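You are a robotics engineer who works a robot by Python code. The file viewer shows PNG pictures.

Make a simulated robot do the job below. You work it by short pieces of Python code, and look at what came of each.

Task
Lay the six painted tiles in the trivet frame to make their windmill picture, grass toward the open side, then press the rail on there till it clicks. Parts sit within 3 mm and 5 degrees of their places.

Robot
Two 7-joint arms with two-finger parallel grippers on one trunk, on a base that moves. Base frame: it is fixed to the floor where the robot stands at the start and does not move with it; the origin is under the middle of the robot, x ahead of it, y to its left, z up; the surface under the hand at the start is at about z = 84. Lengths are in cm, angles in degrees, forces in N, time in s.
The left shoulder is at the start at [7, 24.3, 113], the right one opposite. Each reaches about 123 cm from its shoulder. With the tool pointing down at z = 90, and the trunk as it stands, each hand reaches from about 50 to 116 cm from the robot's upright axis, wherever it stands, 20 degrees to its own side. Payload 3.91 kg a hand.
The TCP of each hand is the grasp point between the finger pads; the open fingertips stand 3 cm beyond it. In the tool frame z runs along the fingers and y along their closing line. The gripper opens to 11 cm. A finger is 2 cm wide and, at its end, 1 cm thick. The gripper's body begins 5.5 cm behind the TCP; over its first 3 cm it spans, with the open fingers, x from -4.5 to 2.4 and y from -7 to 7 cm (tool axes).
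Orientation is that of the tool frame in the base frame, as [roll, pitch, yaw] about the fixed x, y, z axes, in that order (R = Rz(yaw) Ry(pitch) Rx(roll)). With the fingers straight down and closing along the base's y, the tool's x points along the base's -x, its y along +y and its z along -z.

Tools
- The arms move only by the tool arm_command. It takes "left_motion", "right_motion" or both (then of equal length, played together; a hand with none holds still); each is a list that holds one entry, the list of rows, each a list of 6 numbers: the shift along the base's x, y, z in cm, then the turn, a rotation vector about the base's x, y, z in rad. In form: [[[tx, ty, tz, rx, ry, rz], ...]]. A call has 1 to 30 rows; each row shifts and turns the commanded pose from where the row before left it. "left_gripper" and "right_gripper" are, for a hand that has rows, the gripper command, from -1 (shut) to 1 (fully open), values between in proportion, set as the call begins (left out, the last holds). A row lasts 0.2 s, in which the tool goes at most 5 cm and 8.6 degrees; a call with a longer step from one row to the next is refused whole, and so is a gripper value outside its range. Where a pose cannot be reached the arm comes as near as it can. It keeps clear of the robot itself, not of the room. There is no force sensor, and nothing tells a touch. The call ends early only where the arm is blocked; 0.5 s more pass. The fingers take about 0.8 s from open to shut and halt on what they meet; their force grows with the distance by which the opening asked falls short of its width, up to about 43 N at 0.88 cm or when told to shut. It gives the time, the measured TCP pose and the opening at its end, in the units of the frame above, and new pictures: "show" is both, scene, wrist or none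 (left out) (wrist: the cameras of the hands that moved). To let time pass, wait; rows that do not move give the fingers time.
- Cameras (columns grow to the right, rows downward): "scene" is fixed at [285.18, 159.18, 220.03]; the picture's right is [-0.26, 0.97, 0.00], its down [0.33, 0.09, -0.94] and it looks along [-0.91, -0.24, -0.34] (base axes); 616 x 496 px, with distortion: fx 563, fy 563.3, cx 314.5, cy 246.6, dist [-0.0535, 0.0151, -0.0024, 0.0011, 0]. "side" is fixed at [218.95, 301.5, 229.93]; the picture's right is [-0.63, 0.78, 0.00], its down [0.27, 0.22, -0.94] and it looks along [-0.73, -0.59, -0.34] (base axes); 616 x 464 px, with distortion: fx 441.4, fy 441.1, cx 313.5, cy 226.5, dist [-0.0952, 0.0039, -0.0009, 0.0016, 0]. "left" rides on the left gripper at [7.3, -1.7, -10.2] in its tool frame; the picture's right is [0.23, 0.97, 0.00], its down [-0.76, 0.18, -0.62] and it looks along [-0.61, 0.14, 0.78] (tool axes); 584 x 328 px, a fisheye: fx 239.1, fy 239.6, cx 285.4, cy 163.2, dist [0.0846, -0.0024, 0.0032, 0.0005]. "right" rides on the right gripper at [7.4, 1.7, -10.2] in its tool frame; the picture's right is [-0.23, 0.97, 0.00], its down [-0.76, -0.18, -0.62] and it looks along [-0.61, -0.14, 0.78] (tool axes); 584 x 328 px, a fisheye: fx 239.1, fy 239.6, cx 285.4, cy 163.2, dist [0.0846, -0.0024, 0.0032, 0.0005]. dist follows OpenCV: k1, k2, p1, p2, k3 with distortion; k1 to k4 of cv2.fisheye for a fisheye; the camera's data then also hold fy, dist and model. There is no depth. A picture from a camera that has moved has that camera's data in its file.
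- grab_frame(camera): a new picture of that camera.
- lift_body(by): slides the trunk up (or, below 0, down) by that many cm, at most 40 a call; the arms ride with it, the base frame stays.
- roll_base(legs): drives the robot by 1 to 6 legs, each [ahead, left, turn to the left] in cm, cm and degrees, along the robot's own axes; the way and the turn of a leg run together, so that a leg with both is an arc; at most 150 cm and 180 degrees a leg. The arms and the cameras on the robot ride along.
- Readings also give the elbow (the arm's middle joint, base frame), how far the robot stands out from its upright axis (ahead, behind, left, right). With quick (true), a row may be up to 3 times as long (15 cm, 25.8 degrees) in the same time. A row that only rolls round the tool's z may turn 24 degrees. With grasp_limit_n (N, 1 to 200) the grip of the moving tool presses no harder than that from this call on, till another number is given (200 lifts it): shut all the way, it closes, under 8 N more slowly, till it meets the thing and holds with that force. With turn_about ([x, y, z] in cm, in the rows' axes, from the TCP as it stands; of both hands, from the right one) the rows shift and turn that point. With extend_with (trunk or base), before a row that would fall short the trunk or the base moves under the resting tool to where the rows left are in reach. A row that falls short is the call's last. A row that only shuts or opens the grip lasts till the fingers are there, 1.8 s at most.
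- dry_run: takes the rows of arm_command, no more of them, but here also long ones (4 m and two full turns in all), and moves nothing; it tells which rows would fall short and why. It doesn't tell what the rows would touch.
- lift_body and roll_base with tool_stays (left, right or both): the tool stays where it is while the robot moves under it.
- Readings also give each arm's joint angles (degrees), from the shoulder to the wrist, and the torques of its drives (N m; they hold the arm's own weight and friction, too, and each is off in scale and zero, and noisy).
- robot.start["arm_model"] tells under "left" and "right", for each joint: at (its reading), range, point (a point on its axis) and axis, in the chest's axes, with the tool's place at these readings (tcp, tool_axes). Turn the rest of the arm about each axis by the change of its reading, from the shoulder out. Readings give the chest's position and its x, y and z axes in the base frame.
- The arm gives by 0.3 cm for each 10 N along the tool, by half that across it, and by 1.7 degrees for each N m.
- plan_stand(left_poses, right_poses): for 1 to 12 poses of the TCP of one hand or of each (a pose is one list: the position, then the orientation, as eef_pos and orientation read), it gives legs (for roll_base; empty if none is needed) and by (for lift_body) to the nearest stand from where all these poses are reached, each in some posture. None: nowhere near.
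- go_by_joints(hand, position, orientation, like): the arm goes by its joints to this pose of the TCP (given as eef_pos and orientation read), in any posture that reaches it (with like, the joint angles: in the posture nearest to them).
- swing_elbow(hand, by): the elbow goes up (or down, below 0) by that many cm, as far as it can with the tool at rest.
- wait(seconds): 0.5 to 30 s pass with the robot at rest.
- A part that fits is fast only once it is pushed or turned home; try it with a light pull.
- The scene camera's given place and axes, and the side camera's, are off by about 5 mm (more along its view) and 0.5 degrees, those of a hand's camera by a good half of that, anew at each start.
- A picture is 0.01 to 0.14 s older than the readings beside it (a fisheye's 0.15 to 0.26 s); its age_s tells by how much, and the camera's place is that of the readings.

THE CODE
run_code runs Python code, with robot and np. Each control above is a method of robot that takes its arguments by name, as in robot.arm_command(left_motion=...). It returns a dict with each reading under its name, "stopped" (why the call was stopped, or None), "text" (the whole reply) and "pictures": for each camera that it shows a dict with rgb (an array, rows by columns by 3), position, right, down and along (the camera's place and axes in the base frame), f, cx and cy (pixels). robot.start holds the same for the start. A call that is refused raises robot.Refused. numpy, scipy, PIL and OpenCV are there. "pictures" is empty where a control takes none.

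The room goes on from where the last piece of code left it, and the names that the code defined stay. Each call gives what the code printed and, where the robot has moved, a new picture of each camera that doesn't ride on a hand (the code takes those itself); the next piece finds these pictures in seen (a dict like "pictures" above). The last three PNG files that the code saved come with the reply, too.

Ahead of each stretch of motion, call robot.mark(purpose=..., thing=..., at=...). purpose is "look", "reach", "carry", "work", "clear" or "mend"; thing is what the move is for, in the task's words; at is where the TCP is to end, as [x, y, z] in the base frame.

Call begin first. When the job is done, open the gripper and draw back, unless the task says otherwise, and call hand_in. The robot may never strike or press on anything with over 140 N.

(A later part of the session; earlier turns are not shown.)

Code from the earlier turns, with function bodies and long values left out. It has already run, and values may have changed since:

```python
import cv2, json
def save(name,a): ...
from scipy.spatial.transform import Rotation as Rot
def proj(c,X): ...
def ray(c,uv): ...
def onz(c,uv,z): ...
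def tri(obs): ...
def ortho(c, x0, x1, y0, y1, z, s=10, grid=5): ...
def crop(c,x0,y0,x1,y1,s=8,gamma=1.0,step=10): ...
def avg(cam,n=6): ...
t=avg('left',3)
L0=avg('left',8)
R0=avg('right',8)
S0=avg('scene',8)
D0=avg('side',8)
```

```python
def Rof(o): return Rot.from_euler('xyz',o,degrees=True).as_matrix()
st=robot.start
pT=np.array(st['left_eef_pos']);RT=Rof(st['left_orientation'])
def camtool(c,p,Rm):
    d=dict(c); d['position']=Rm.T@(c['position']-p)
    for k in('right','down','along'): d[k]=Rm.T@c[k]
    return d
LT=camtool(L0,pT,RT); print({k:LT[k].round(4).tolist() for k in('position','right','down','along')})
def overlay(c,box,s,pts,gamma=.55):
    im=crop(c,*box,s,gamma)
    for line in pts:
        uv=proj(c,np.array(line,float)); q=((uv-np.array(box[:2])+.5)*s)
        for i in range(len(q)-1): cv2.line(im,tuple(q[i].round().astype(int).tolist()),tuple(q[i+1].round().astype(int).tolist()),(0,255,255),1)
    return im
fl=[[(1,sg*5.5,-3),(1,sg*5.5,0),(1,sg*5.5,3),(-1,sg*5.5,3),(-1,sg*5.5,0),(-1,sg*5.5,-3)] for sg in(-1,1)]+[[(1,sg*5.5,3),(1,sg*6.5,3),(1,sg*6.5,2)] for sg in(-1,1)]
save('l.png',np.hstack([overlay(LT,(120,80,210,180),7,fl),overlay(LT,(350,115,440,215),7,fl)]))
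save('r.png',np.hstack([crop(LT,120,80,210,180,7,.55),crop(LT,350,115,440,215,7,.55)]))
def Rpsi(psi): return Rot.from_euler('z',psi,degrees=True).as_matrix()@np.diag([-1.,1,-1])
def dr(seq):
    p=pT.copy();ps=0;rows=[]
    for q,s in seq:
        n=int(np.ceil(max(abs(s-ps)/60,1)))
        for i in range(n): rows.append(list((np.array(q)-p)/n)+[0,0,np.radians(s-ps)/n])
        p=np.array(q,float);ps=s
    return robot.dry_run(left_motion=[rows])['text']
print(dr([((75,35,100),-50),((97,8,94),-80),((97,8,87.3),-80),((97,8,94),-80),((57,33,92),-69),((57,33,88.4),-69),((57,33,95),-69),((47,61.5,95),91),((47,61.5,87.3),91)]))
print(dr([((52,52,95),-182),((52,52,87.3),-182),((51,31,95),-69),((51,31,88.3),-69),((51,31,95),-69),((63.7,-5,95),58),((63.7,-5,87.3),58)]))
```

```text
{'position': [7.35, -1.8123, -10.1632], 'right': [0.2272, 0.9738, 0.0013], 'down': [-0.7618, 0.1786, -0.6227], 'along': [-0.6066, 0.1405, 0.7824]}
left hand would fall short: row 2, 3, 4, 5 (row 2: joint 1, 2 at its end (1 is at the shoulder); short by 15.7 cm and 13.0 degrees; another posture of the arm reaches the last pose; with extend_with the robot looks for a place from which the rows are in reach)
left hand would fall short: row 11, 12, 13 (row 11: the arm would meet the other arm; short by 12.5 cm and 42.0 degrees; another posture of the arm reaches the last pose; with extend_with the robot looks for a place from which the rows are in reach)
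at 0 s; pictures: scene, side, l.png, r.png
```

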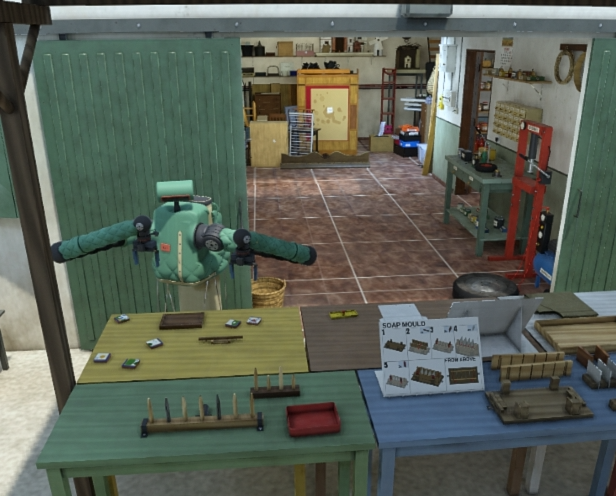

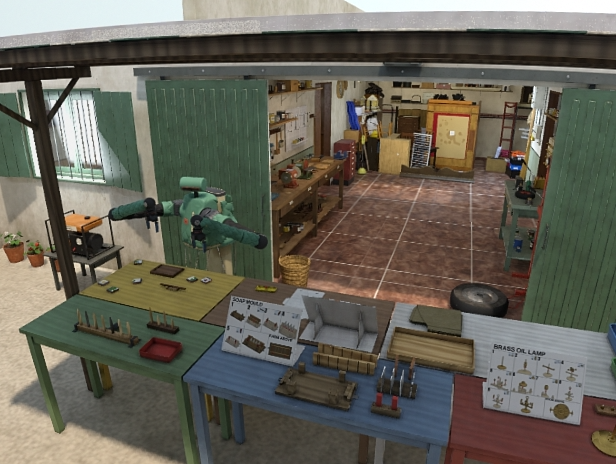

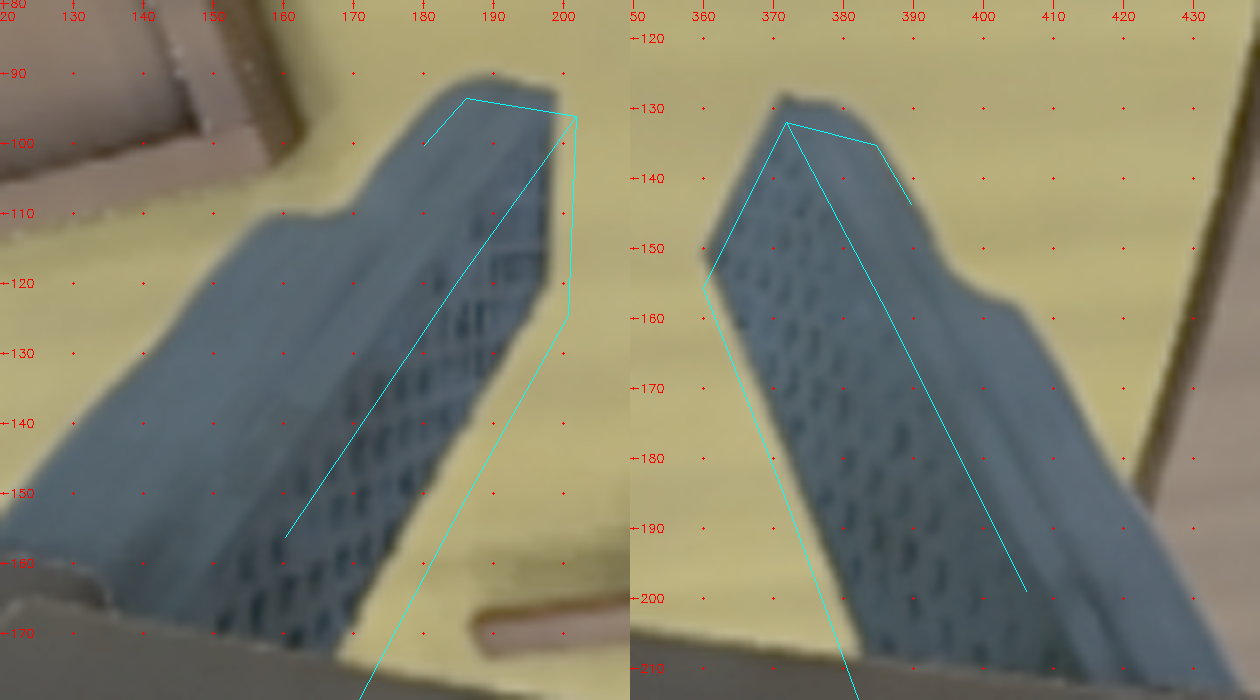

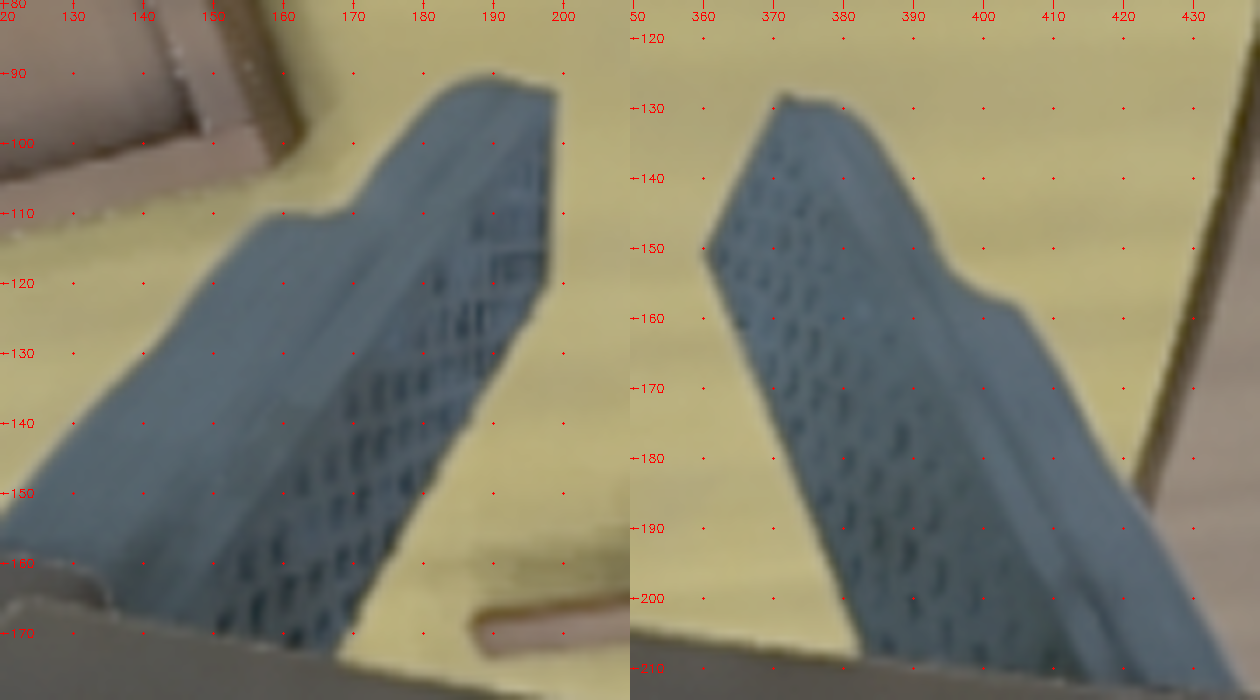

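```python
def dr(hand,seq):
    p=np.array(st[hand+'_eef_pos']);ps=0;rows=[];idx=[]
    for q,s in seq:
        n=int(np.ceil(max(abs(s-ps)/90,1)))
        for i in range(n): rows.append(list((np.array(q)-p)/n)+[0,0,np.radians(s-ps)/n]); idx.append((q,s))
        p=np.array(q,float);ps=s
    r=robot.dry_run(**{hand+'_motion':[rows]})
    return r['text'],{k:v for k,v in r.items() if k not in('text','pictures')}
print(dr('right',[((97,8,94),-80),((97,8,87.3),-80),((97,8,94),-80),((57,33,92),-69),((57,33,88.4),-69),((57,33,95),-69),((81,24,95),55),((81,24,87.3),55),((61,21,92),-69)]))
print(dr('right',[((57,33,95),-69),((81,24,95),-125),((81,24,87.3),-125),((61,21,92),-249)]))
print(dr('right',[((61,21,92),-69),((63.7,-5,95),58),((63.7,-5,87.3),58),((53,25,92),-69),((97,24,92),2),((97,24,87.3),2),((55,20,89),-69)]))
print(dr('left',[((47,61.5,95),91),((47,61.5,87.3),91),((47,61.5,95),91),((58,27,92),-69),((58,27,88.3),-69),((52,52,95),-182),((52,52,87.3),-182),((51,31,88.3),-69),((70,54,89),-69),((50,24,89),-69)]))
# FK/IK model
AM=st['arm_model']
def fk(hand,q,rd=st):
    m=AM[hand];Rm=np.eye(3);t=np.zeros(3);pts=[]
    for i in range(7):
        a=np.array(m['axis'][i]);a/=np.linalg.norm(a);p=np.array(m['point'][i])
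        pts.append(Rm@p+t)
        Ri=Rot.from_rotvec(a*np.radians(q[i]-m['at'][i])).as_matrix()
        t=t+Rm@(p-Ri@p);Rm=Rm@Ri
    C=np.array(rd['chest axes']).T;c=np.array(rd['chest position'])
    return C@(Rm@np.array(m['tcp'])+t)+c, C@Rm@np.array(m['tool_axes']).T, [C@p+c for p in pts]
print(fk('left',st['left_joint angles'])[0],fk('right',st['right_joint angles'])[0])
```

```text
('every row is in reach', {'stopped': None, 'every row is in reach': ''})
('every row is in reach', {'stopped': None, 'every row is in reach': ''})
('every row is in reach', {'stopped': None, 'every row is in reach': ''})
('every row is in reach', {'stopped': None, 'every row is in reach': ''})
[ 47.    57.35 111.35] [ 52.97   7.3  115.7 ]
at 0 s; pictures: scene, side
```

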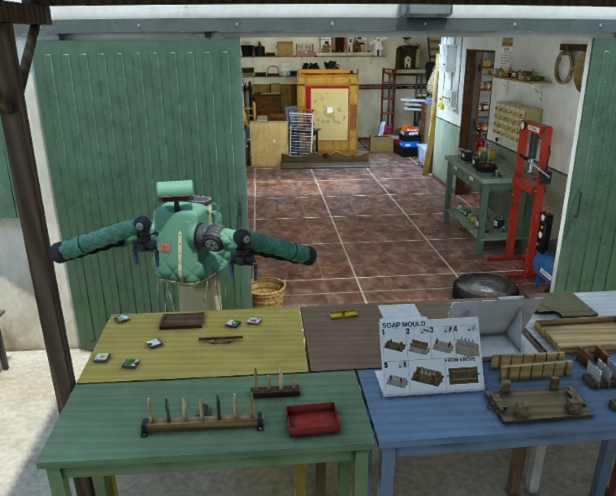

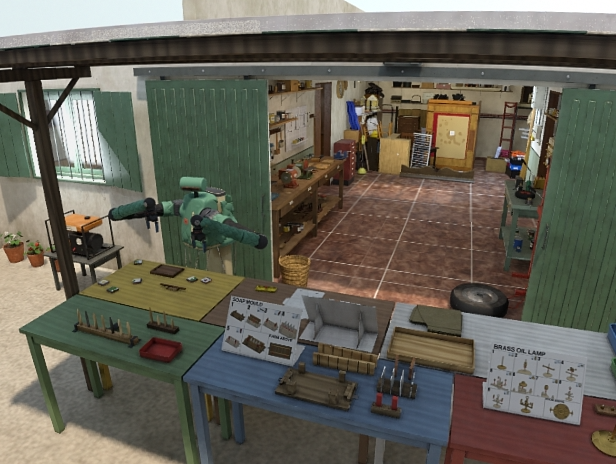

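```python
pR=np.array(st['right_eef_pos']);RR=Rof(st['right_orientation'])
RTc=camtool(R0,pR,RR); print({k:RTc[k].round(4).tolist() for k in('position','right','down','along')})
save('l.png',np.hstack([overlay(RTc,(140,120,230,220),7,fl),overlay(RTc,(360,85,450,185),7,fl)]))
save('r.png',np.hstack([crop(RTc,140,120,230,220,7,.55),crop(RTc,360,85,450,185,7,.55)]))
# post: intersect vertical planes
def vplane(c,uv):
    d=ray(c,uv)[0][:2];return c['position'][:2],d/np.linalg.norm(d)
a,da=vplane(S0,(47,290));b,db=vplane(D0,(66,260))
t=np.linalg.solve(np.c_[da,-db],b-a);print('post',a+da*t[0])
```

```text
{'position': [7.358, 1.582, -10.29], 'right': [-0.2263, 0.9741, -0.0002], 'down': [-0.761, -0.177, -0.624], 'along': [-0.6079, -0.1411, 0.7814]}
post [121.14   7.74]
at 0 s; pictures: l.png, r.png
```

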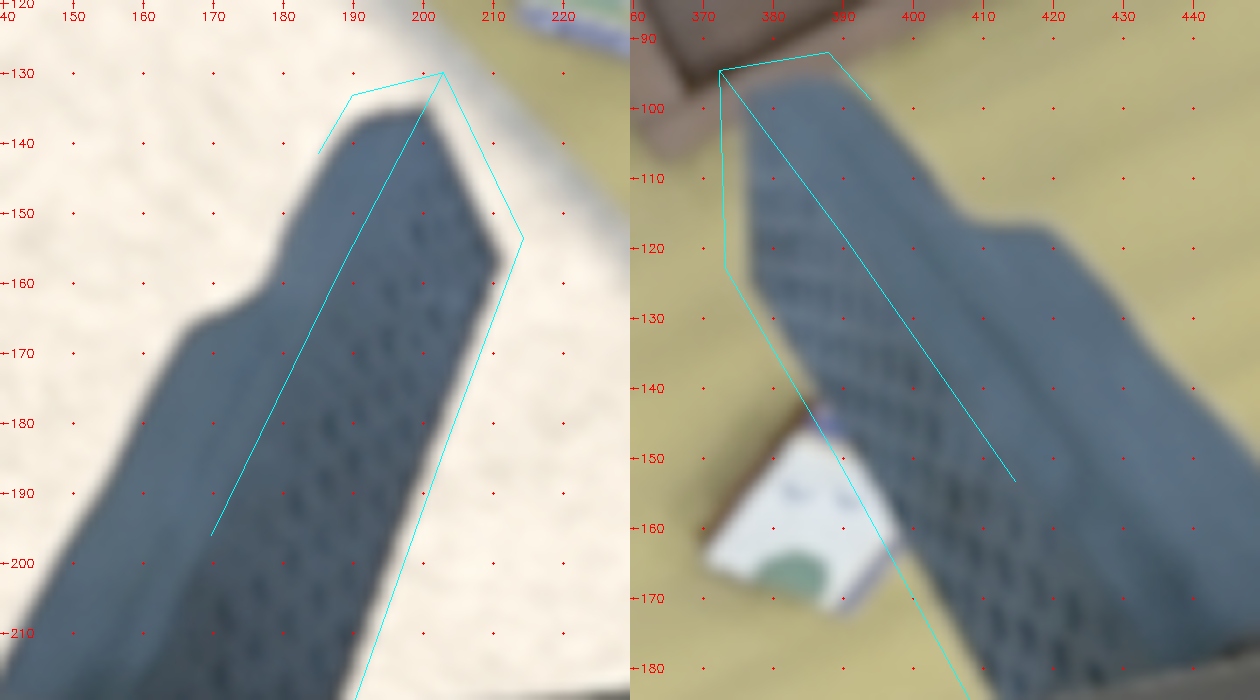

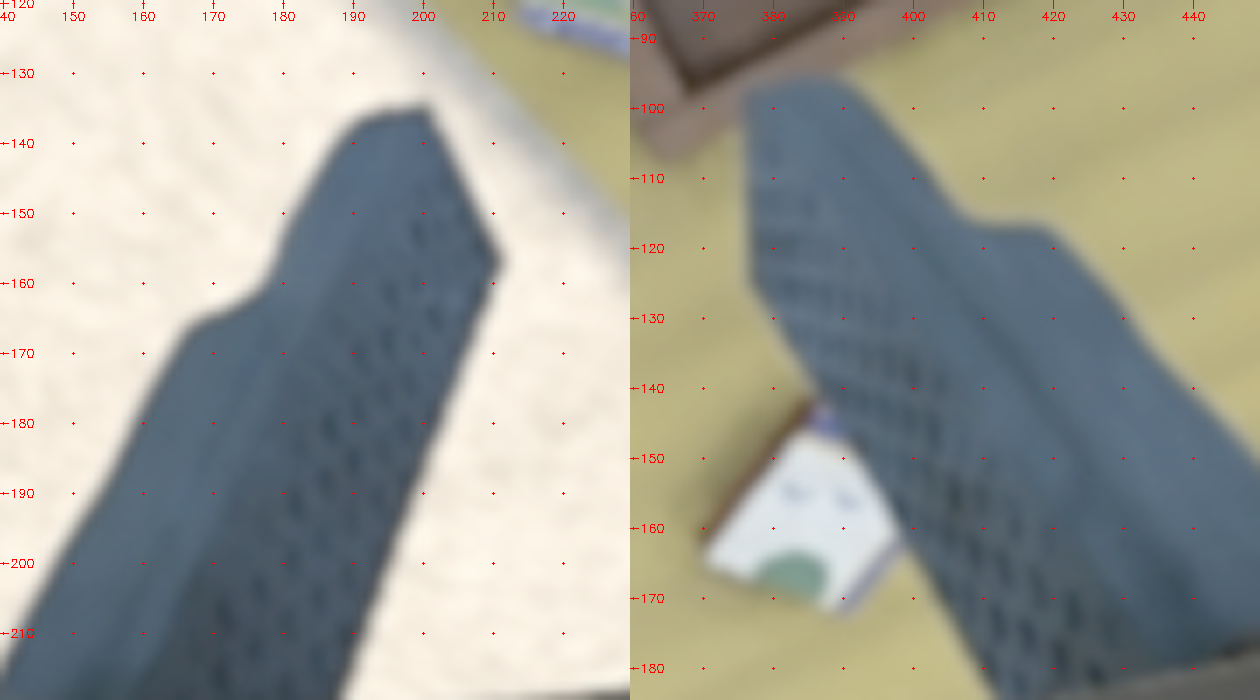

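```python
save('l.png',crop(D0,0,170,200,440,4,.7,20))
save('r.png',crop(S0,0,200,200,496,4,.7,20))
```

```text
at 0 s; pictures: l.png, r.png
```

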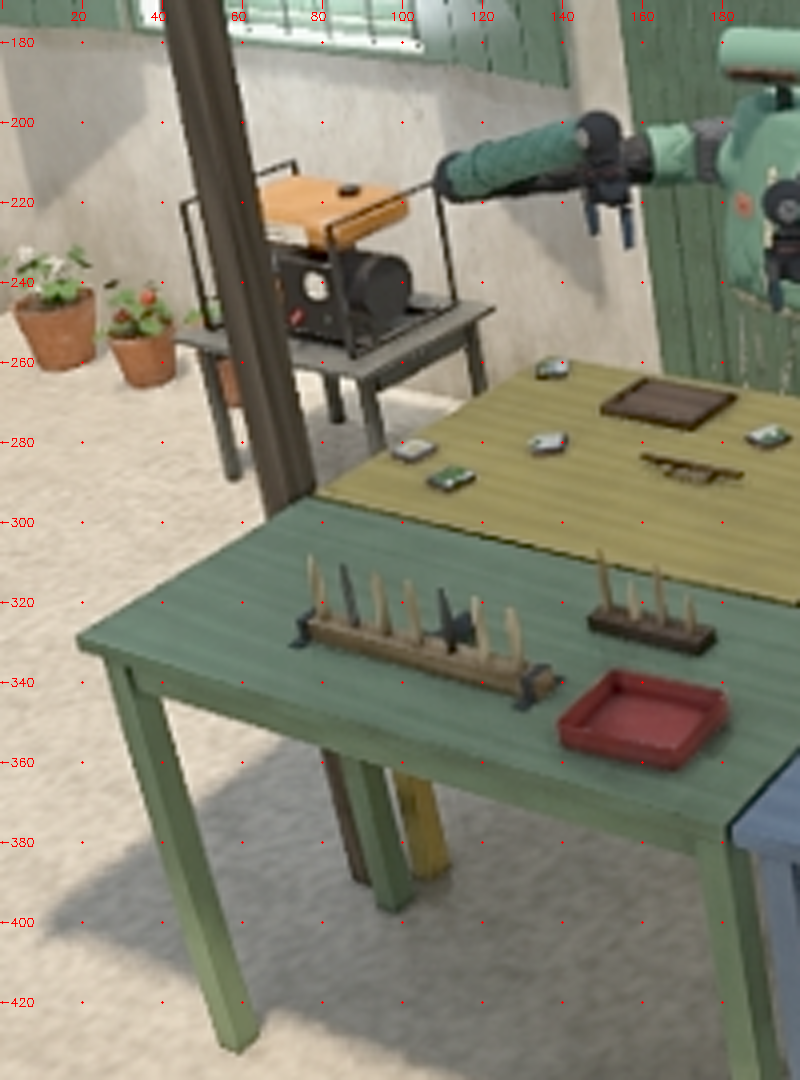

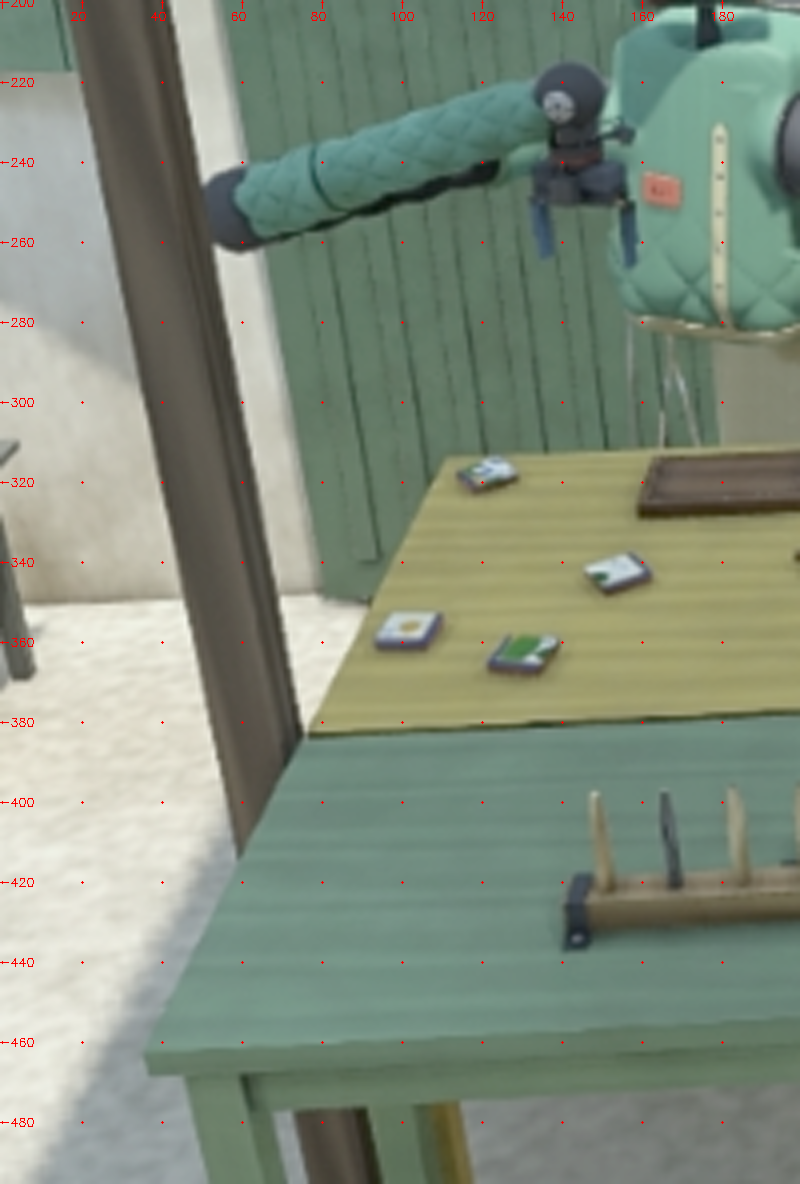

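```python
cur=dict(st)
cmd={h:(np.array(st[h+'_eef_pos']),Rof(st[h+'_orientation'])) for h in('left','right')}
def pose(h): return np.array(cur[h+'_eef_pos']),Rof(cur[h+'_orientation'])
def psi_of(Rm): return np.degrees(np.arctan2(-Rm[1,0],-Rm[0,0]))
def gval(w): return float(np.clip(w/5.5-1,-1,1))
def send(h,poses,grip=None,**kw):
    global cur
    p,Rm=cmd[h];rows=[]
    for q,Q in poses:
        rows.append([float(x) for x in list(q-p)+list(Rot.from_matrix(Q@Rm.T).as_rotvec())]);p,Rm=q,Q
    a={h+'_motion':[rows]}
    if grip is not None: a[h+'_gripper']=grip
    r=robot.arm_command(**a,**kw)
    cur=r;cmd[h]=(np.array(p,float),Rm)
    mp,mR=pose(h)
    print(h,'t',r['time_s'],'rows',len(rows),'pos',mp,'ori',r[h+'_orientation'],'psi %.2f'%psi_of(mR),'open',r[h+'_opening'],'err',mp-p,np.degrees(Rot.from_matrix(mR@Rm.T).as_rotvec()),'STOP' if r['stopped'] else '',r['stopped'] or '')
    return r
def path(h,ctrl,Rend=None,dpsi=None,vmax=4.5,wmax=8.2,rot=(0,1),nmin=1):
    # bezier through control points, eased; the turn is spread over the share rot of the way
    p0,R0_=cmd[h];C=np.array([p0]+[np.array(c,float) for c in ctrl])
    from scipy.special import comb
    t=np.linspace(0,1,600);n=len(C)-1
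    B=sum(comb(n,i)*(t**i*(1-t)**(n-i))[:,None]*C[i] for i in range(n+1))
    if Rend is None: Rend=R0_
    if dpsi is None: dpsi=0.
    Rz_=Rot.from_euler('z',dpsi,degrees=True).as_matrix()
    rv=Rot.from_matrix(Rz_.T@Rend@R0_.T).as_rotvec()
    w=np.clip((t-rot[0])/(rot[1]-rot[0]),0,1)
    ang=np.hypot(abs(dpsi),np.degrees(np.linalg.norm(rv)))
    cost=np.maximum(np.linalg.norm(np.diff(B,axis=0),axis=1)/vmax,np.diff(w)*ang/wmax)+1e-9
    S=np.r_[0,np.cumsum(cost)]
    N=max(nmin,int(np.ceil(S[-1]+(1.5 if S[-1]>2 else 0))))
    sp=np.ones(N)
    if S[-1]>2: sp[0]=.6;sp[-1]=.3;sp[-2]=min(sp[-2],.7)
    s=np.cumsum(sp)/sp.sum()*S[-1];tt=np.interp(s,S,t)
    out=[]
    for x in tt:
        q=np.array([np.interp(x,t,B[:,k]) for k in range(3)]);ww=np.interp(x,t,w)
        out.append((q,Rot.from_euler('z',dpsi*ww,degrees=True).as_matrix()@Rot.from_rotvec(rv*ww).as_matrix()@R0_))
    return out
views={}
def look(h,name,n=6):
    robot.grab_frame(camera=h)
    c=avg(h,n);c['hand']=h;c['tp'],c['tR']=pose(h);c['open']=cur[h+'_opening'];c['cmd']=cmd[h];views[name]=c
    t=camtool(c,*pose(h));print(name,'cam in tool',t['position'],t['along'].round(4).tolist())
    return c
for c,h,nm in((L0,'left','L0'),(R0,'right','R0')):
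    c['hand']=h;c['tp'],c['tR']=pose(h);c['open']=st[h+'_opening'];views[nm]=c
robot.mark(purpose='reach',thing='sun tile',at=[97.0,7.0,87.4])
r=send('right',path('right',[(85,7,108),(96.5,7.0,95.5)],Rpsi(-80),-80),gval(9.0))
c=look('right','R1')
save('r.png',cv2.resize(c['rgb'],None,fx=2,fy=2,interpolation=cv2.INTER_CUBIC))
save('l.png',ortho(c,88,106,-2,16,85.4,45,2))
print(r['text'])
```

```text
right t 3.9 rows 13 pos [96.55  6.88 95.48] ori [179.9, 0.0, 99.9] psi -80.10 open 9.03 err [ 0.05 -0.12 -0.02] [ 0.02 -0.1  -0.1 ]  
R1 cam in tool [  7.29   1.69 -10.35] [-0.6068, -0.141, 0.7823]
time_s: 3.9
left_eef_pos: [47.65, 57.67, 110.61]
left_orientation: [-180.0, -0.1, -180.0]
left_opening: 11.02
left_joint angles: [-22.3, 81.8, 49.7, 125.4, 99.6, -116.2, 32.7]
left_joint torques: [11.65, 38.9, 15.75, -1.1, -0.11, -0.09, 0.05]
left_elbow: [7.43, 78.15, 107.18]
right_eef_pos: [96.55, 6.88, 95.48]
right_orientation: [179.9, 0.0, 99.9]
right_opening: 9.03
right_joint angles: [91.4, 9.9, -89.8, 60.3, -89.3, 90.5, -49.5]
right_joint torques: [58.7, 0.13, 17.38, 1.26, 0.15, -0.12, -0.09]
right_elbow: [61.1, -29.63, 114.27]
right joints allow a turn about the tool's z of: [220.0, -120.0]
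trunk travel left (down, up): [-57.5, 36.5]
robot x, y, heading: [-0.15, -0.04, 0.1]
stands out: [102.6, 27.0, 87.2, 37.7]
chest position: [0.97, 0.6, 112.88]
chest axes: [[1.0, 0.0, -0.0085], [0.0, 1.0, -0.0045], [0.0085, 0.0045, 1.0]]
at 4 s; pictures: scene, side, r.png, l.png
```

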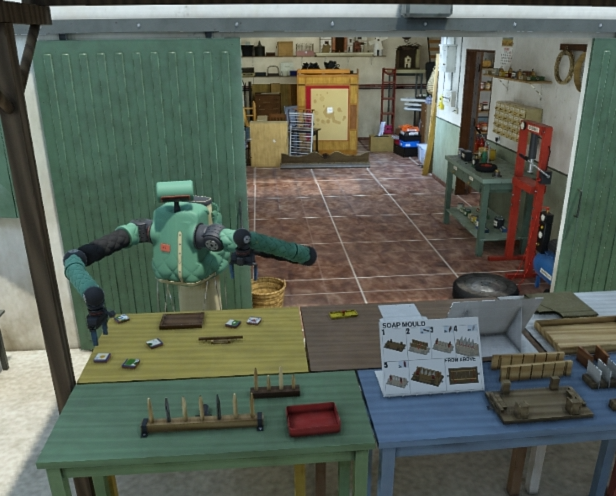

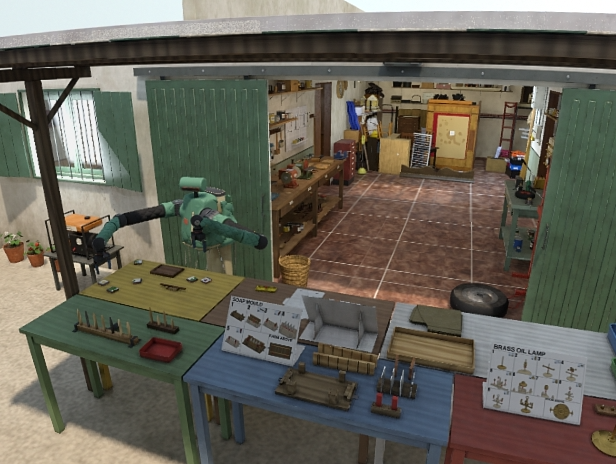

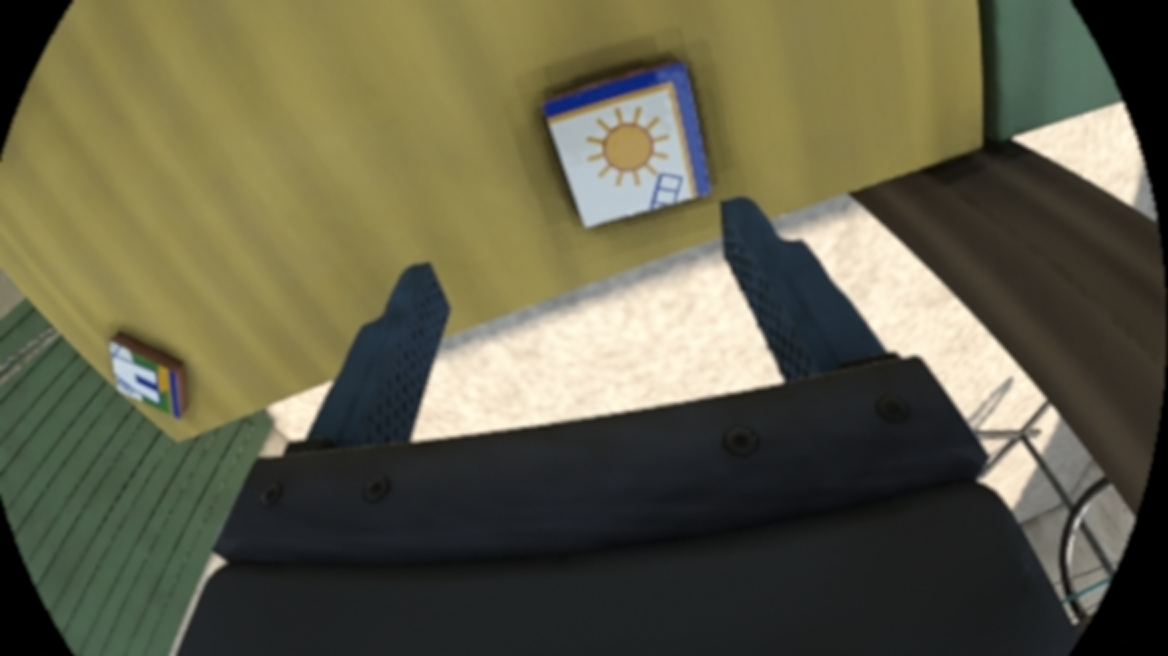

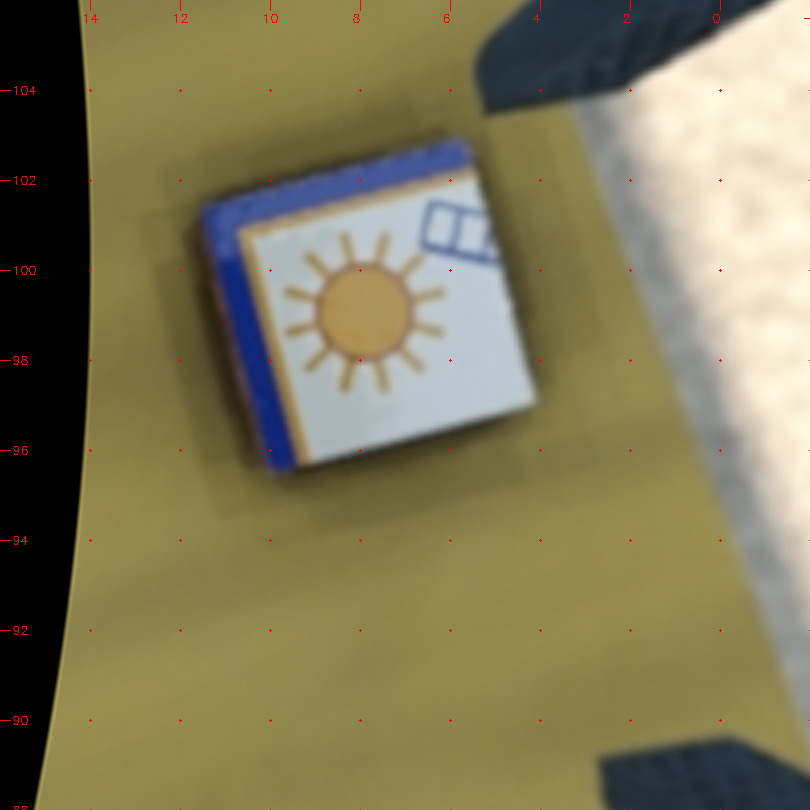

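```python
c=views['R1']
save('r.png',crop(c,262,22,382,132,9,.7))
save('l.png',np.hstack([crop(c,195,122,235,162,12,.6),crop(c,48,160,100,200+0,12,.7)]))
save('s.png',np.hstack([crop(c,60,175,110,220,12,.7),crop(R0,208,88,258,133,12,.7)]))
```

```text
at 4 s; pictures: r.png, l.png, s.png
```

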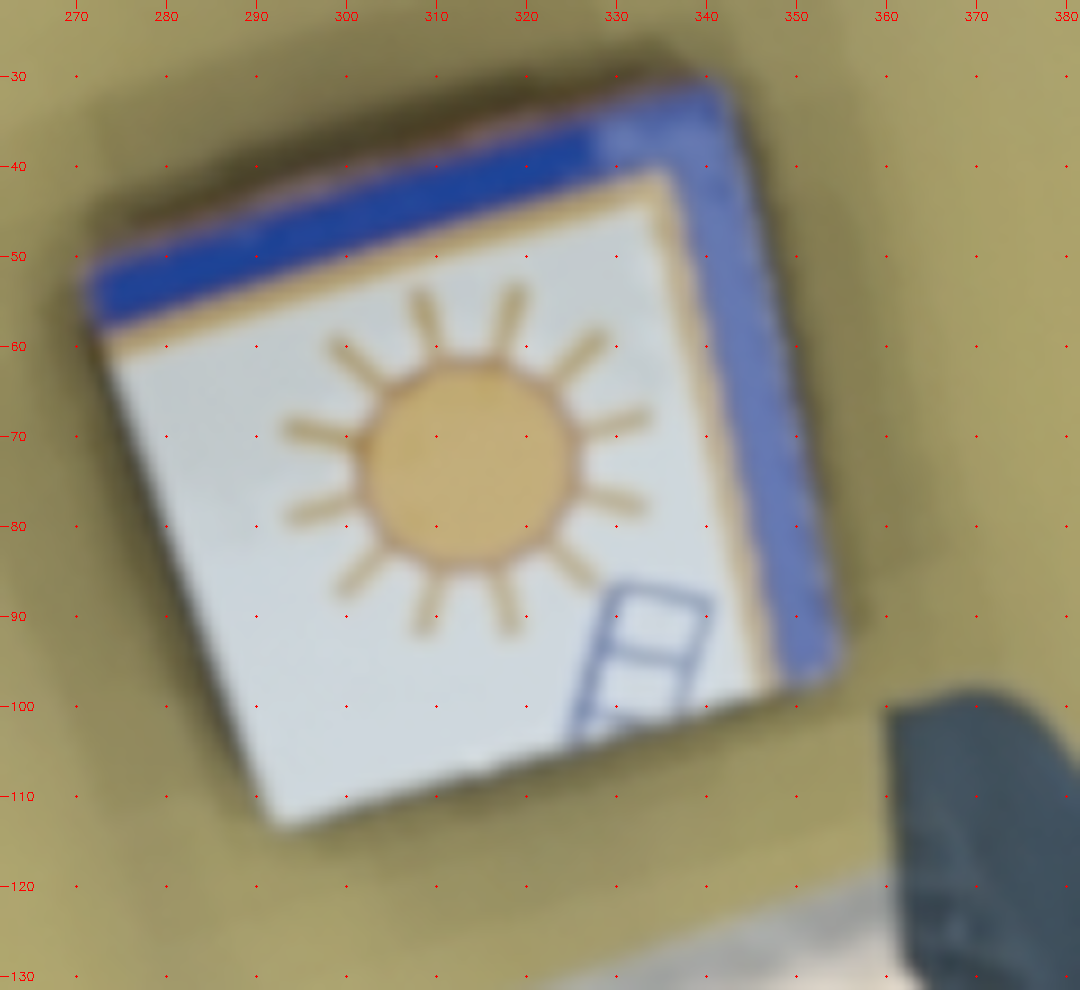

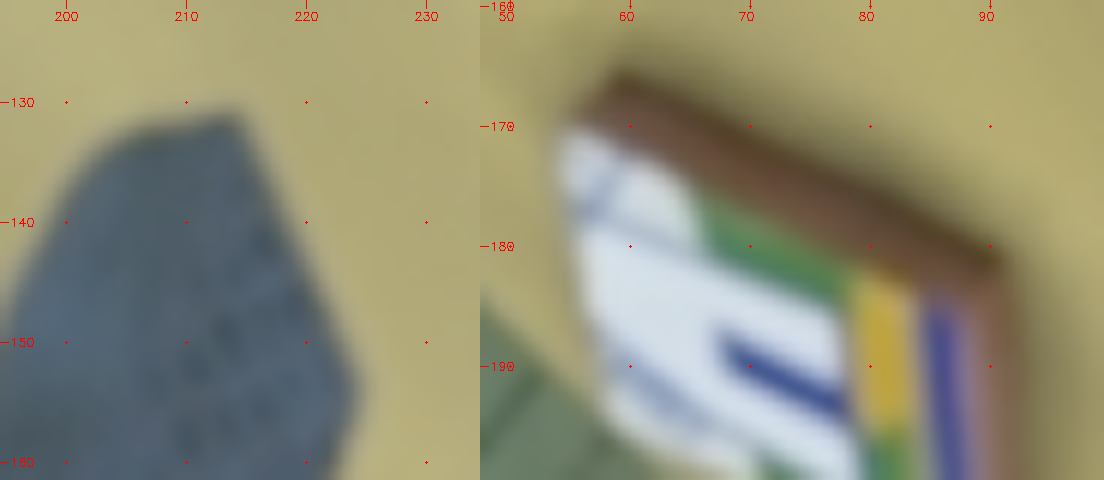

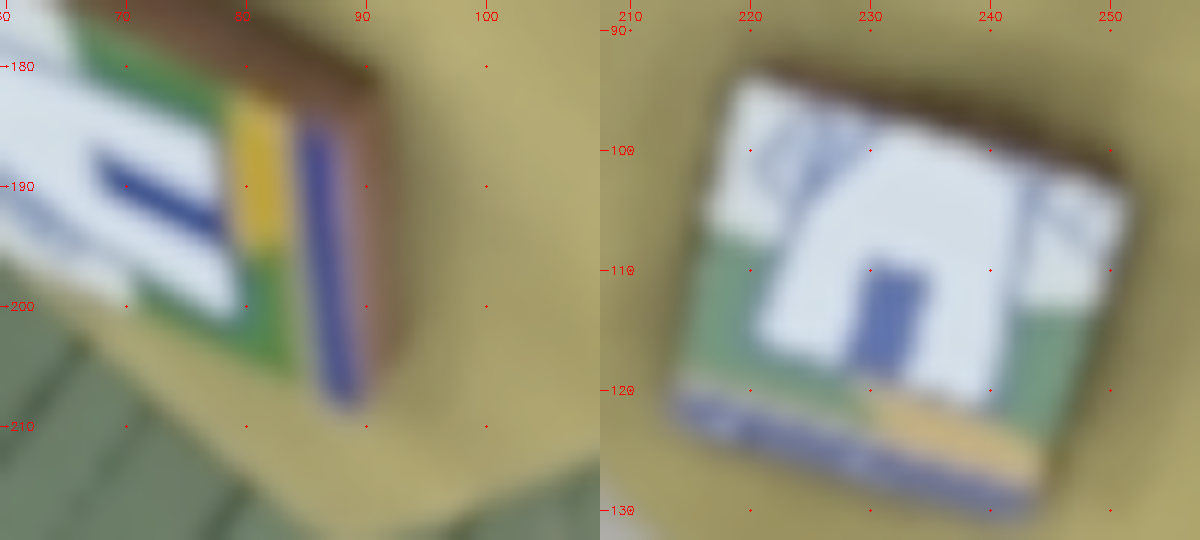

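```python
from scipy.optimize import least_squares
def corr(c,d):
    M=np.array([c['right'],c['down'],c['along']]).T
    U_,_,V_=np.linalg.svd(M);M=U_@V_
    o=dict(c);o['position']=c['position']+M@d[:3];M2=M@Rot.from_rotvec(np.radians(d[3:6])).as_matrix()
    o['right'],o['down'],o['along']=M2.T;return o
def mount(h):
    ts=[camtool(v,v['tp'],v['tR']) for v in views.values() if v['hand']==h]
    o=dict(ts[0]);nom=np.array([7.3,-1.7,-10.2]) if h=='left' else np.array([7.4,1.7,-10.2])
    for k in('position','right','down','along'): o[k]=np.mean([t[k] for t in ts],0)
    o['position']=np.clip(o['position'],nom-.05,nom+.05)
    return o
PAR={'dleft':(np.zeros(6),np.array([.2,.2,.2,.25,.25,.25])),'dright':(np.zeros(6),np.array([.2,.2,.2,.25,.25,.25])),
 'zt':([84.],[.5]),'th':([1.3],[.4]),'T':([6.],[.2]),'fing':([0.,1.,3.],[.05,.05,.05]),
 'sun':([99.2,7.8,14.],[9,9,30]),'door':([63.7,-5,148.],[9,9,30]),'sheep':([52.8,52.5,-93.],[9,9,30]),'sails':([47.1,61.6,181.],[9,9,30]),
 'fr':([62.3,28.4,21.],[9,9,30]), # middle of the back wall's inner face
 'fd':([18.2,12.2,1.4,1.6,1.1,1.0,7.0,13.0],[1,1,1,1,.5,.5,1,1])} # W, side wall length, wall, front ledge, floor, wall height, hole v, hole depth
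PAR={k:(np.array(a,float),np.array(b,float)) for k,(a,b) in PAR.items()}
val={k:v[0].copy() for k,v in PAR.items()}
def uvv(a): a=np.radians(a);return np.array([np.cos(a),np.sin(a),0]),np.array([-np.sin(a),np.cos(a),0])
Z=np.array([0,0,1.])
def tilept(n,su,sv,top=1):
    def f(p):
        u,v=uvv(p[n][2]);return np.r_[p[n][:2],p['zt'][0]+top*p['th'][0]]+(su*u+sv*v)*p['T'][0]/2
    return f
def frpt(g,key='fr'):
    def f(p):
        u,v=uvv(p[key][2]);a,b,z=g(*p['fd']);return np.r_[p[key][:2],p['zt'][0]+z]+a*u+b*v
    return f
OBS=[];FOBS=[]
def ob(view,f,uv,s=.5): OBS.append((view,f,np.array(uv,float),s))
# corners: (up,left)
for (su,sv),uv in {(1,1):(341.7,29.5),(-1,1):(270.5,51.3),(-1,-1):(292.3,114.3),(1,-1):(355.7,96.5)}.items(): ob('R1',tilept('sun',su,sv),uv)
for (su,sv),uv in {(1,1):(219.3,93.2),(1,-1):(252,103.3),(-1,-1):(244,131.8),(-1,1):(212.3,123)}.items(): ob('R0',tilept('door',su,sv),uv,.7)
for (su,sv),uv in {(1,1):(58.3,195.3),(1,-1):(54,169.7),(-1,-1):(88,184.7),(-1,1):(90,210)}.items(): ob('R1',tilept('door',su,sv),uv,.8)
ob('R1',tilept('door',1,-1,0),(58.7,165),.7);ob('R1',tilept('door',-1,-1,0),(91.7,181),.7)
for (su,sv),uv in {(1,1):(223,89.2),(-1,1):(260.3,98.2),(-1,-1):(270,61.5),(1,-1):(229.7,52.2)}.items(): ob('L0',tilept('sheep',su,sv),uv)
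ob('R0',tilept('sheep',1,1),(506.8,31),.7);ob('R0',tilept('sheep',-1,1),(528.3,32.5),.7)
for (su,sv),uv in {(1,1):(296.7,27.5),(1,-1):(338.3,36.8),(-1,-1):(327.7,75.7),(-1,1):(288.5,67.5)}.items(): ob('L0',tilept('sails',su,sv),uv)
F={'holeR':lambda W,D,w,e,f,h,hv,hd:(-hd,-hv,f),'holeL':lambda W,D,w,e,f,h,hv,hd:(-hd,hv,f),
 'BRo':lambda W,D,w,e,f,h,hv,hd:(w,-W/2-w,f+h),'BLo':lambda W,D,w,e,f,h,hv,hd:(w,W/2+w,f+h),'BLob':lambda W,D,w,e,f,h,hv,hd:(w,W/2+w,0),
 'BRi':lambda W,D,w,e,f,h,hv,hd:(0,-W/2,f+h),'BLi':lambda W,D,w,e,f,h,hv,hd:(0,W/2,f+h),
 'BRif':lambda W,D,w,e,f,h,hv,hd:(0,-W/2,f),'BLif':lambda W,D,w,e,f,h,hv,hd:(0,W/2,f),
 'FR':lambda W,D,w,e,f,h,hv,hd:(-D-e,-W/2-w,f),'FL':lambda W,D,w,e,f,h,hv,hd:(-D-e,W/2+w,f),'FLb':lambda W,D,w,e,f,h,hv,hd:(-D-e,W/2+w,0),
 'ERo':lambda W,D,w,e,f,h,hv,hd:(-D,-W/2-w,f+h),'ERi':lambda W,D,w,e,f,h,hv,hd:(-D,-W/2,f+h),'ERif':lambda W,D,w,e,f,h,hv,hd:(-D,-W/2,f),
 'ELo':lambda W,D,w,e,f,h,hv,hd:(-D,W/2+w,f+h),'ELi':lambda W,D,w,e,f,h,hv,hd:(-D,W/2,f+h),'ELif':lambda W,D,w,e,f,h,hv,hd:(-D,W/2,f)}
for k,uv,s in [('holeR',(56.6,52),.3),('holeL',(112.7,26.1),.3),('BRo',(76.7,124.7),.7),('BLo',(158.3,103.3),.7),('BLob',(163.3,98),.7),('BLi',(148.3,98.5),.7),('BRi',(76.5,118),.7),('FR',(44.5,55),.7),('FL',(129.3,14.7),.7),('FLb',(133,14.5),.8),('ERo',(44.3,62.5),.9),('ELo',(129,23.8),.9),('ELi',(121,27),1.),('ERif',(51.5,59.3),.9)]: ob('L0',frpt(F[k]),uv,s)
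for k,uv,s in [('holeR',(344.4,27.8),.3),('BRo',(365,108.3),.8),('BLo',(462.3,56.7),.8),('BLi',(454.3,52.7),.8),('BRi',(368,98.5),.8),('FR',(323.5,34.5),.9),('ERo',(328,43.3),.9),('ERi',(337,38.7),.9)]: ob('R0',frpt(F[k]),uv,s)
def fob(h,op,sx,sy,uv,s=.5): FOBS.append((h,op,sx,sy,np.array(uv,float),s))
for a in [(1,-1,(199,92.7)),(-1,-1,(197.6,120.3)),(1,1,(371,128)),(-1,1,(360,151.2))]: fob('left',11.0,*a)
for a in [(1,-1,(201.3,134)),(-1,-1,(212,157)),(1,1,(375.3,97.7)),(-1,1,(376.6,125.3))]: fob('right',11.0,*a,.7)
for a in [(1,-1,(214.5,130.4)),(-1,-1,(224.6,154)),(1,1,(359.8,100.3)),(-1,1,(362,128.5))]: fob('right',9.0,*a)
EXTRA=[]
def solve(verbose=True):
    keys=list(PAR);sz=np.cumsum([0]+[len(PAR[k][0]) for k in keys]);M={h:mount(h) for h in('left','right')}
    un=lambda x:{k:x[sz[i]:sz[i+1]] for i,k in enumerate(keys)}
    def res(x):
        p=un(x);C={n:corr(views[n],p['d'+views[n]['hand']]) for n in {o[0] for o in OBS}};CM={h:corr(M[h],p['d'+h]) for h in M}
        r=[(proj(C[n],f(p))-uv)/s for n,f,uv,s in OBS]
        r+=[(proj(CM[h],[sx*p['fing'][1],sy*(op/2+p['fing'][0]),p['fing'][2]])-uv)/s for h,op,sx,sy,uv,s in FOBS]
        r+=[np.atleast_1d(e(p)) for e in EXTRA]
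        r+=[(p[k]-PAR[k][0])/PAR[k][1] for k in keys]
        return np.concatenate(r)
    s=least_squares(res,np.concatenate([val.get(k,PAR[k][0]) for k in keys]),loss='soft_l1',f_scale=2)
    val.update(un(s.x));sd=un(np.sqrt(np.diag(np.linalg.inv(s.jac.T@s.jac))))
    if verbose:
        for k in keys: print(k,val[k],'+-',sd[k])
        n=len(OBS)+len(FOBS);rr=s.fun[:2*n].reshape(-1,2);print('rms',np.sqrt((rr**2).mean()))
        for i in np.where(np.abs(rr).max(1)>2.2)[0]: print('  big',i,(OBS+FOBS)[i][0],(OBS[i][2] if i<len(OBS) else FOBS[i-len(OBS)][4]),rr[i])
solve()
```

```text
dleft [ 0.09  0.27 -0.04  0.02 -0.16  0.25] +- [0.05 0.06 0.11 0.19 0.16 0.11]
dright [-0.09 -0.12  0.25  0.34 -0.02  0.02] +- [0.04 0.06 0.12 0.18 0.11 0.09]
zt [84.15] +- [0.14]
th [1.18] +- [0.1]
T [6.1] +- [0.03]
fing [0.09 0.97 3.  ] +- [0.04 0.01 0.05]
sun [99.11  7.96 15.03] +- [0.03 0.07 0.32]
door [ 63.22  -5.07 147.34] +- [0.12 0.06 0.69]
sheep [ 52.92  52.57 -93.19] +- [0.1  0.07 0.52]
sails [ 47.21  61.61 182.17] +- [0.1  0.08 0.52]
fr [62.22 28.29 20.62] +- [0.12 0.07 0.17]
fd [18.12 12.1   1.39  1.31  1.06  0.93  7.   12.76] +- [0.11 0.09 0.06 0.09 0.14 0.1  0.04 0.07]
rms 0.568308280875662
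at 4 s; pictures: none, as the robot has not moved
```

```python
def cc(name): v=views[name];return corr(v,val['d'+v['hand']])
def big(c): return cv2.resize(c['rgb'],None,fx=2,fy=2,interpolation=cv2.INTER_CUBIC)
ZG=87.45
robot.mark(purpose='reach',thing='sun tile',at=[99.1,7.96,ZG])
r=send('right',path('right',[(99.1,7.96,94),(99.1,7.96,91),(99.1,7.96,ZG)],Rpsi(-75),5,vmax=2.5,rot=(0,.6)))
c=look('right','R2')
save('r.png',crop(c,170,50,410,200,5,.7))
```

```text
right t 5.3 rows 6 pos [99.01  7.94 87.54] ori [-179.8, 0.0, 105.1] psi -74.90 open 9.03 err [-0.09 -0.02  0.09] [-0.05  0.19  0.1 ]  
R2 cam in tool [  7.35   1.67 -10.26] [-0.6067, -0.1429, 0.782]
at 5 s; pictures: scene, side, r.png
```

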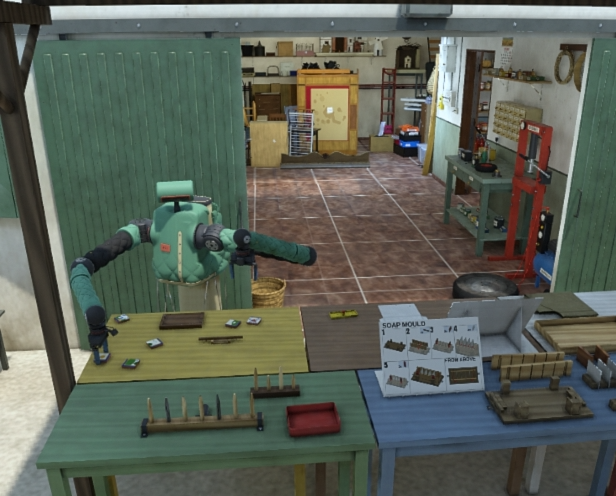

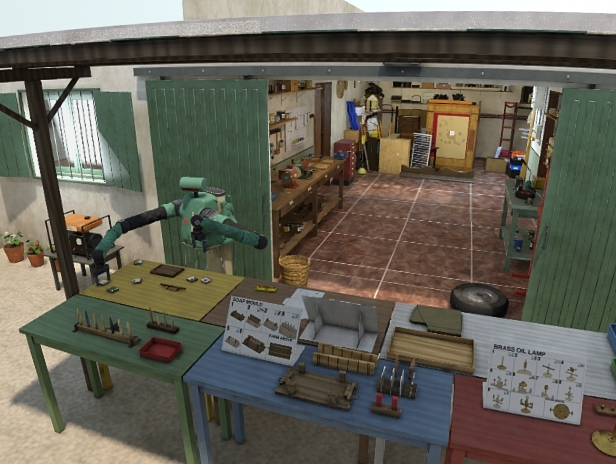

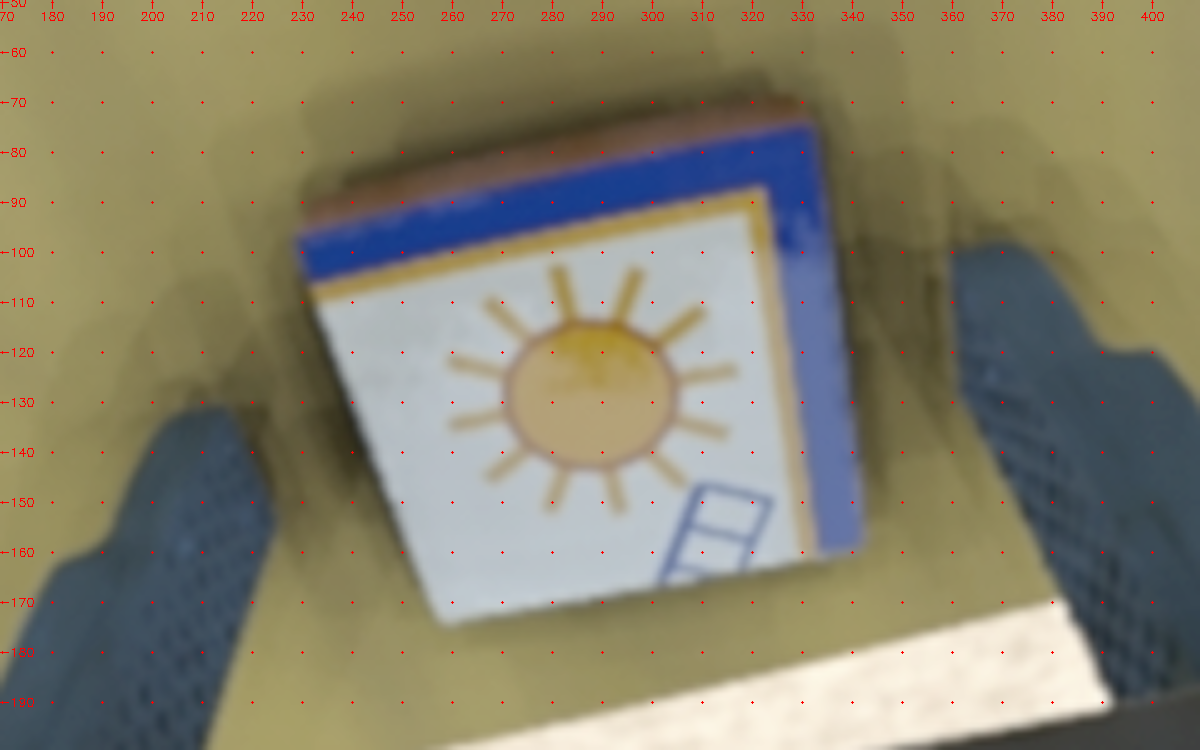

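```python
for (su,sv),uv in {(1,1):(332.3,73.7),(-1,1):(228.5,96.5),(-1,-1):(257.7,175),(1,-1):(343,159.7)}.items(): ob('R2',tilept('sun',su,sv),uv)
solve()
r=send('right',[cmd['right']],-1,grasp_limit_n=20)
c=look('right','R3')
print(r['right_joint torques'])
save('r.png',crop(c,170,50,410,200,5,.7))
```

```text
dleft [ 0.04  0.4  -0.05  0.5  -0.01  0.48] +- [0.05 0.07 0.12 0.23 0.15 0.11]
dright [-0.04  0.05  0.22  0.98 -0.17 -0.05] +- [0.04 0.05 0.13 0.16 0.11 0.09]
zt [83.95] +- [0.14]
th [1.03] +- [0.1]
T [6.07] +- [0.03]
fing [0.11 0.97 3.01] +- [0.04 0.01 0.05]
sun [99.14  8.01 14.78] +- [0.02 0.07 0.25]
door [ 62.89  -5.13 147.64] +- [0.12 0.06 0.73]
sheep [ 52.76  52.62 -93.06] +- [0.11 0.07 0.54]
sails [ 47.05  61.72 182.02] +- [0.11 0.08 0.53]
fr [61.96 28.32 20.58] +- [0.12 0.07 0.18]
fd [18.09 12.1   1.39  1.32  1.14  0.9   6.97 12.78] +- [0.11 0.09 0.06 0.09 0.14 0.1  0.04 0.07]
rms 0.9836789524492274
  big 2 R1 [292.3 114.3] [ 0.56 -3.49]
  big 47 R2 [228.5  96.5] [-4.24  0.82]
  big 48 R2 [257.7 175. ] [-1.    3.01]
  big 49 R2 [343.  159.7] [1.7  2.99]
right t 7.5 rows 1 pos [98.94  8.02 87.66] ori [-180.0, 0.4, 105.0] psi -75.00 open 5.96 err [-0.16  0.06  0.21] [-0.39 -0.1   0.  ]  
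R3 cam in tool [  7.25   1.7  -10.2 ] [-0.6056, -0.1427, 0.7827]
[58.56, 0.33, 15.28, 0.7, 0.35, 0.3, -0.18]
at 8 s; pictures: scene, side, r.png
```

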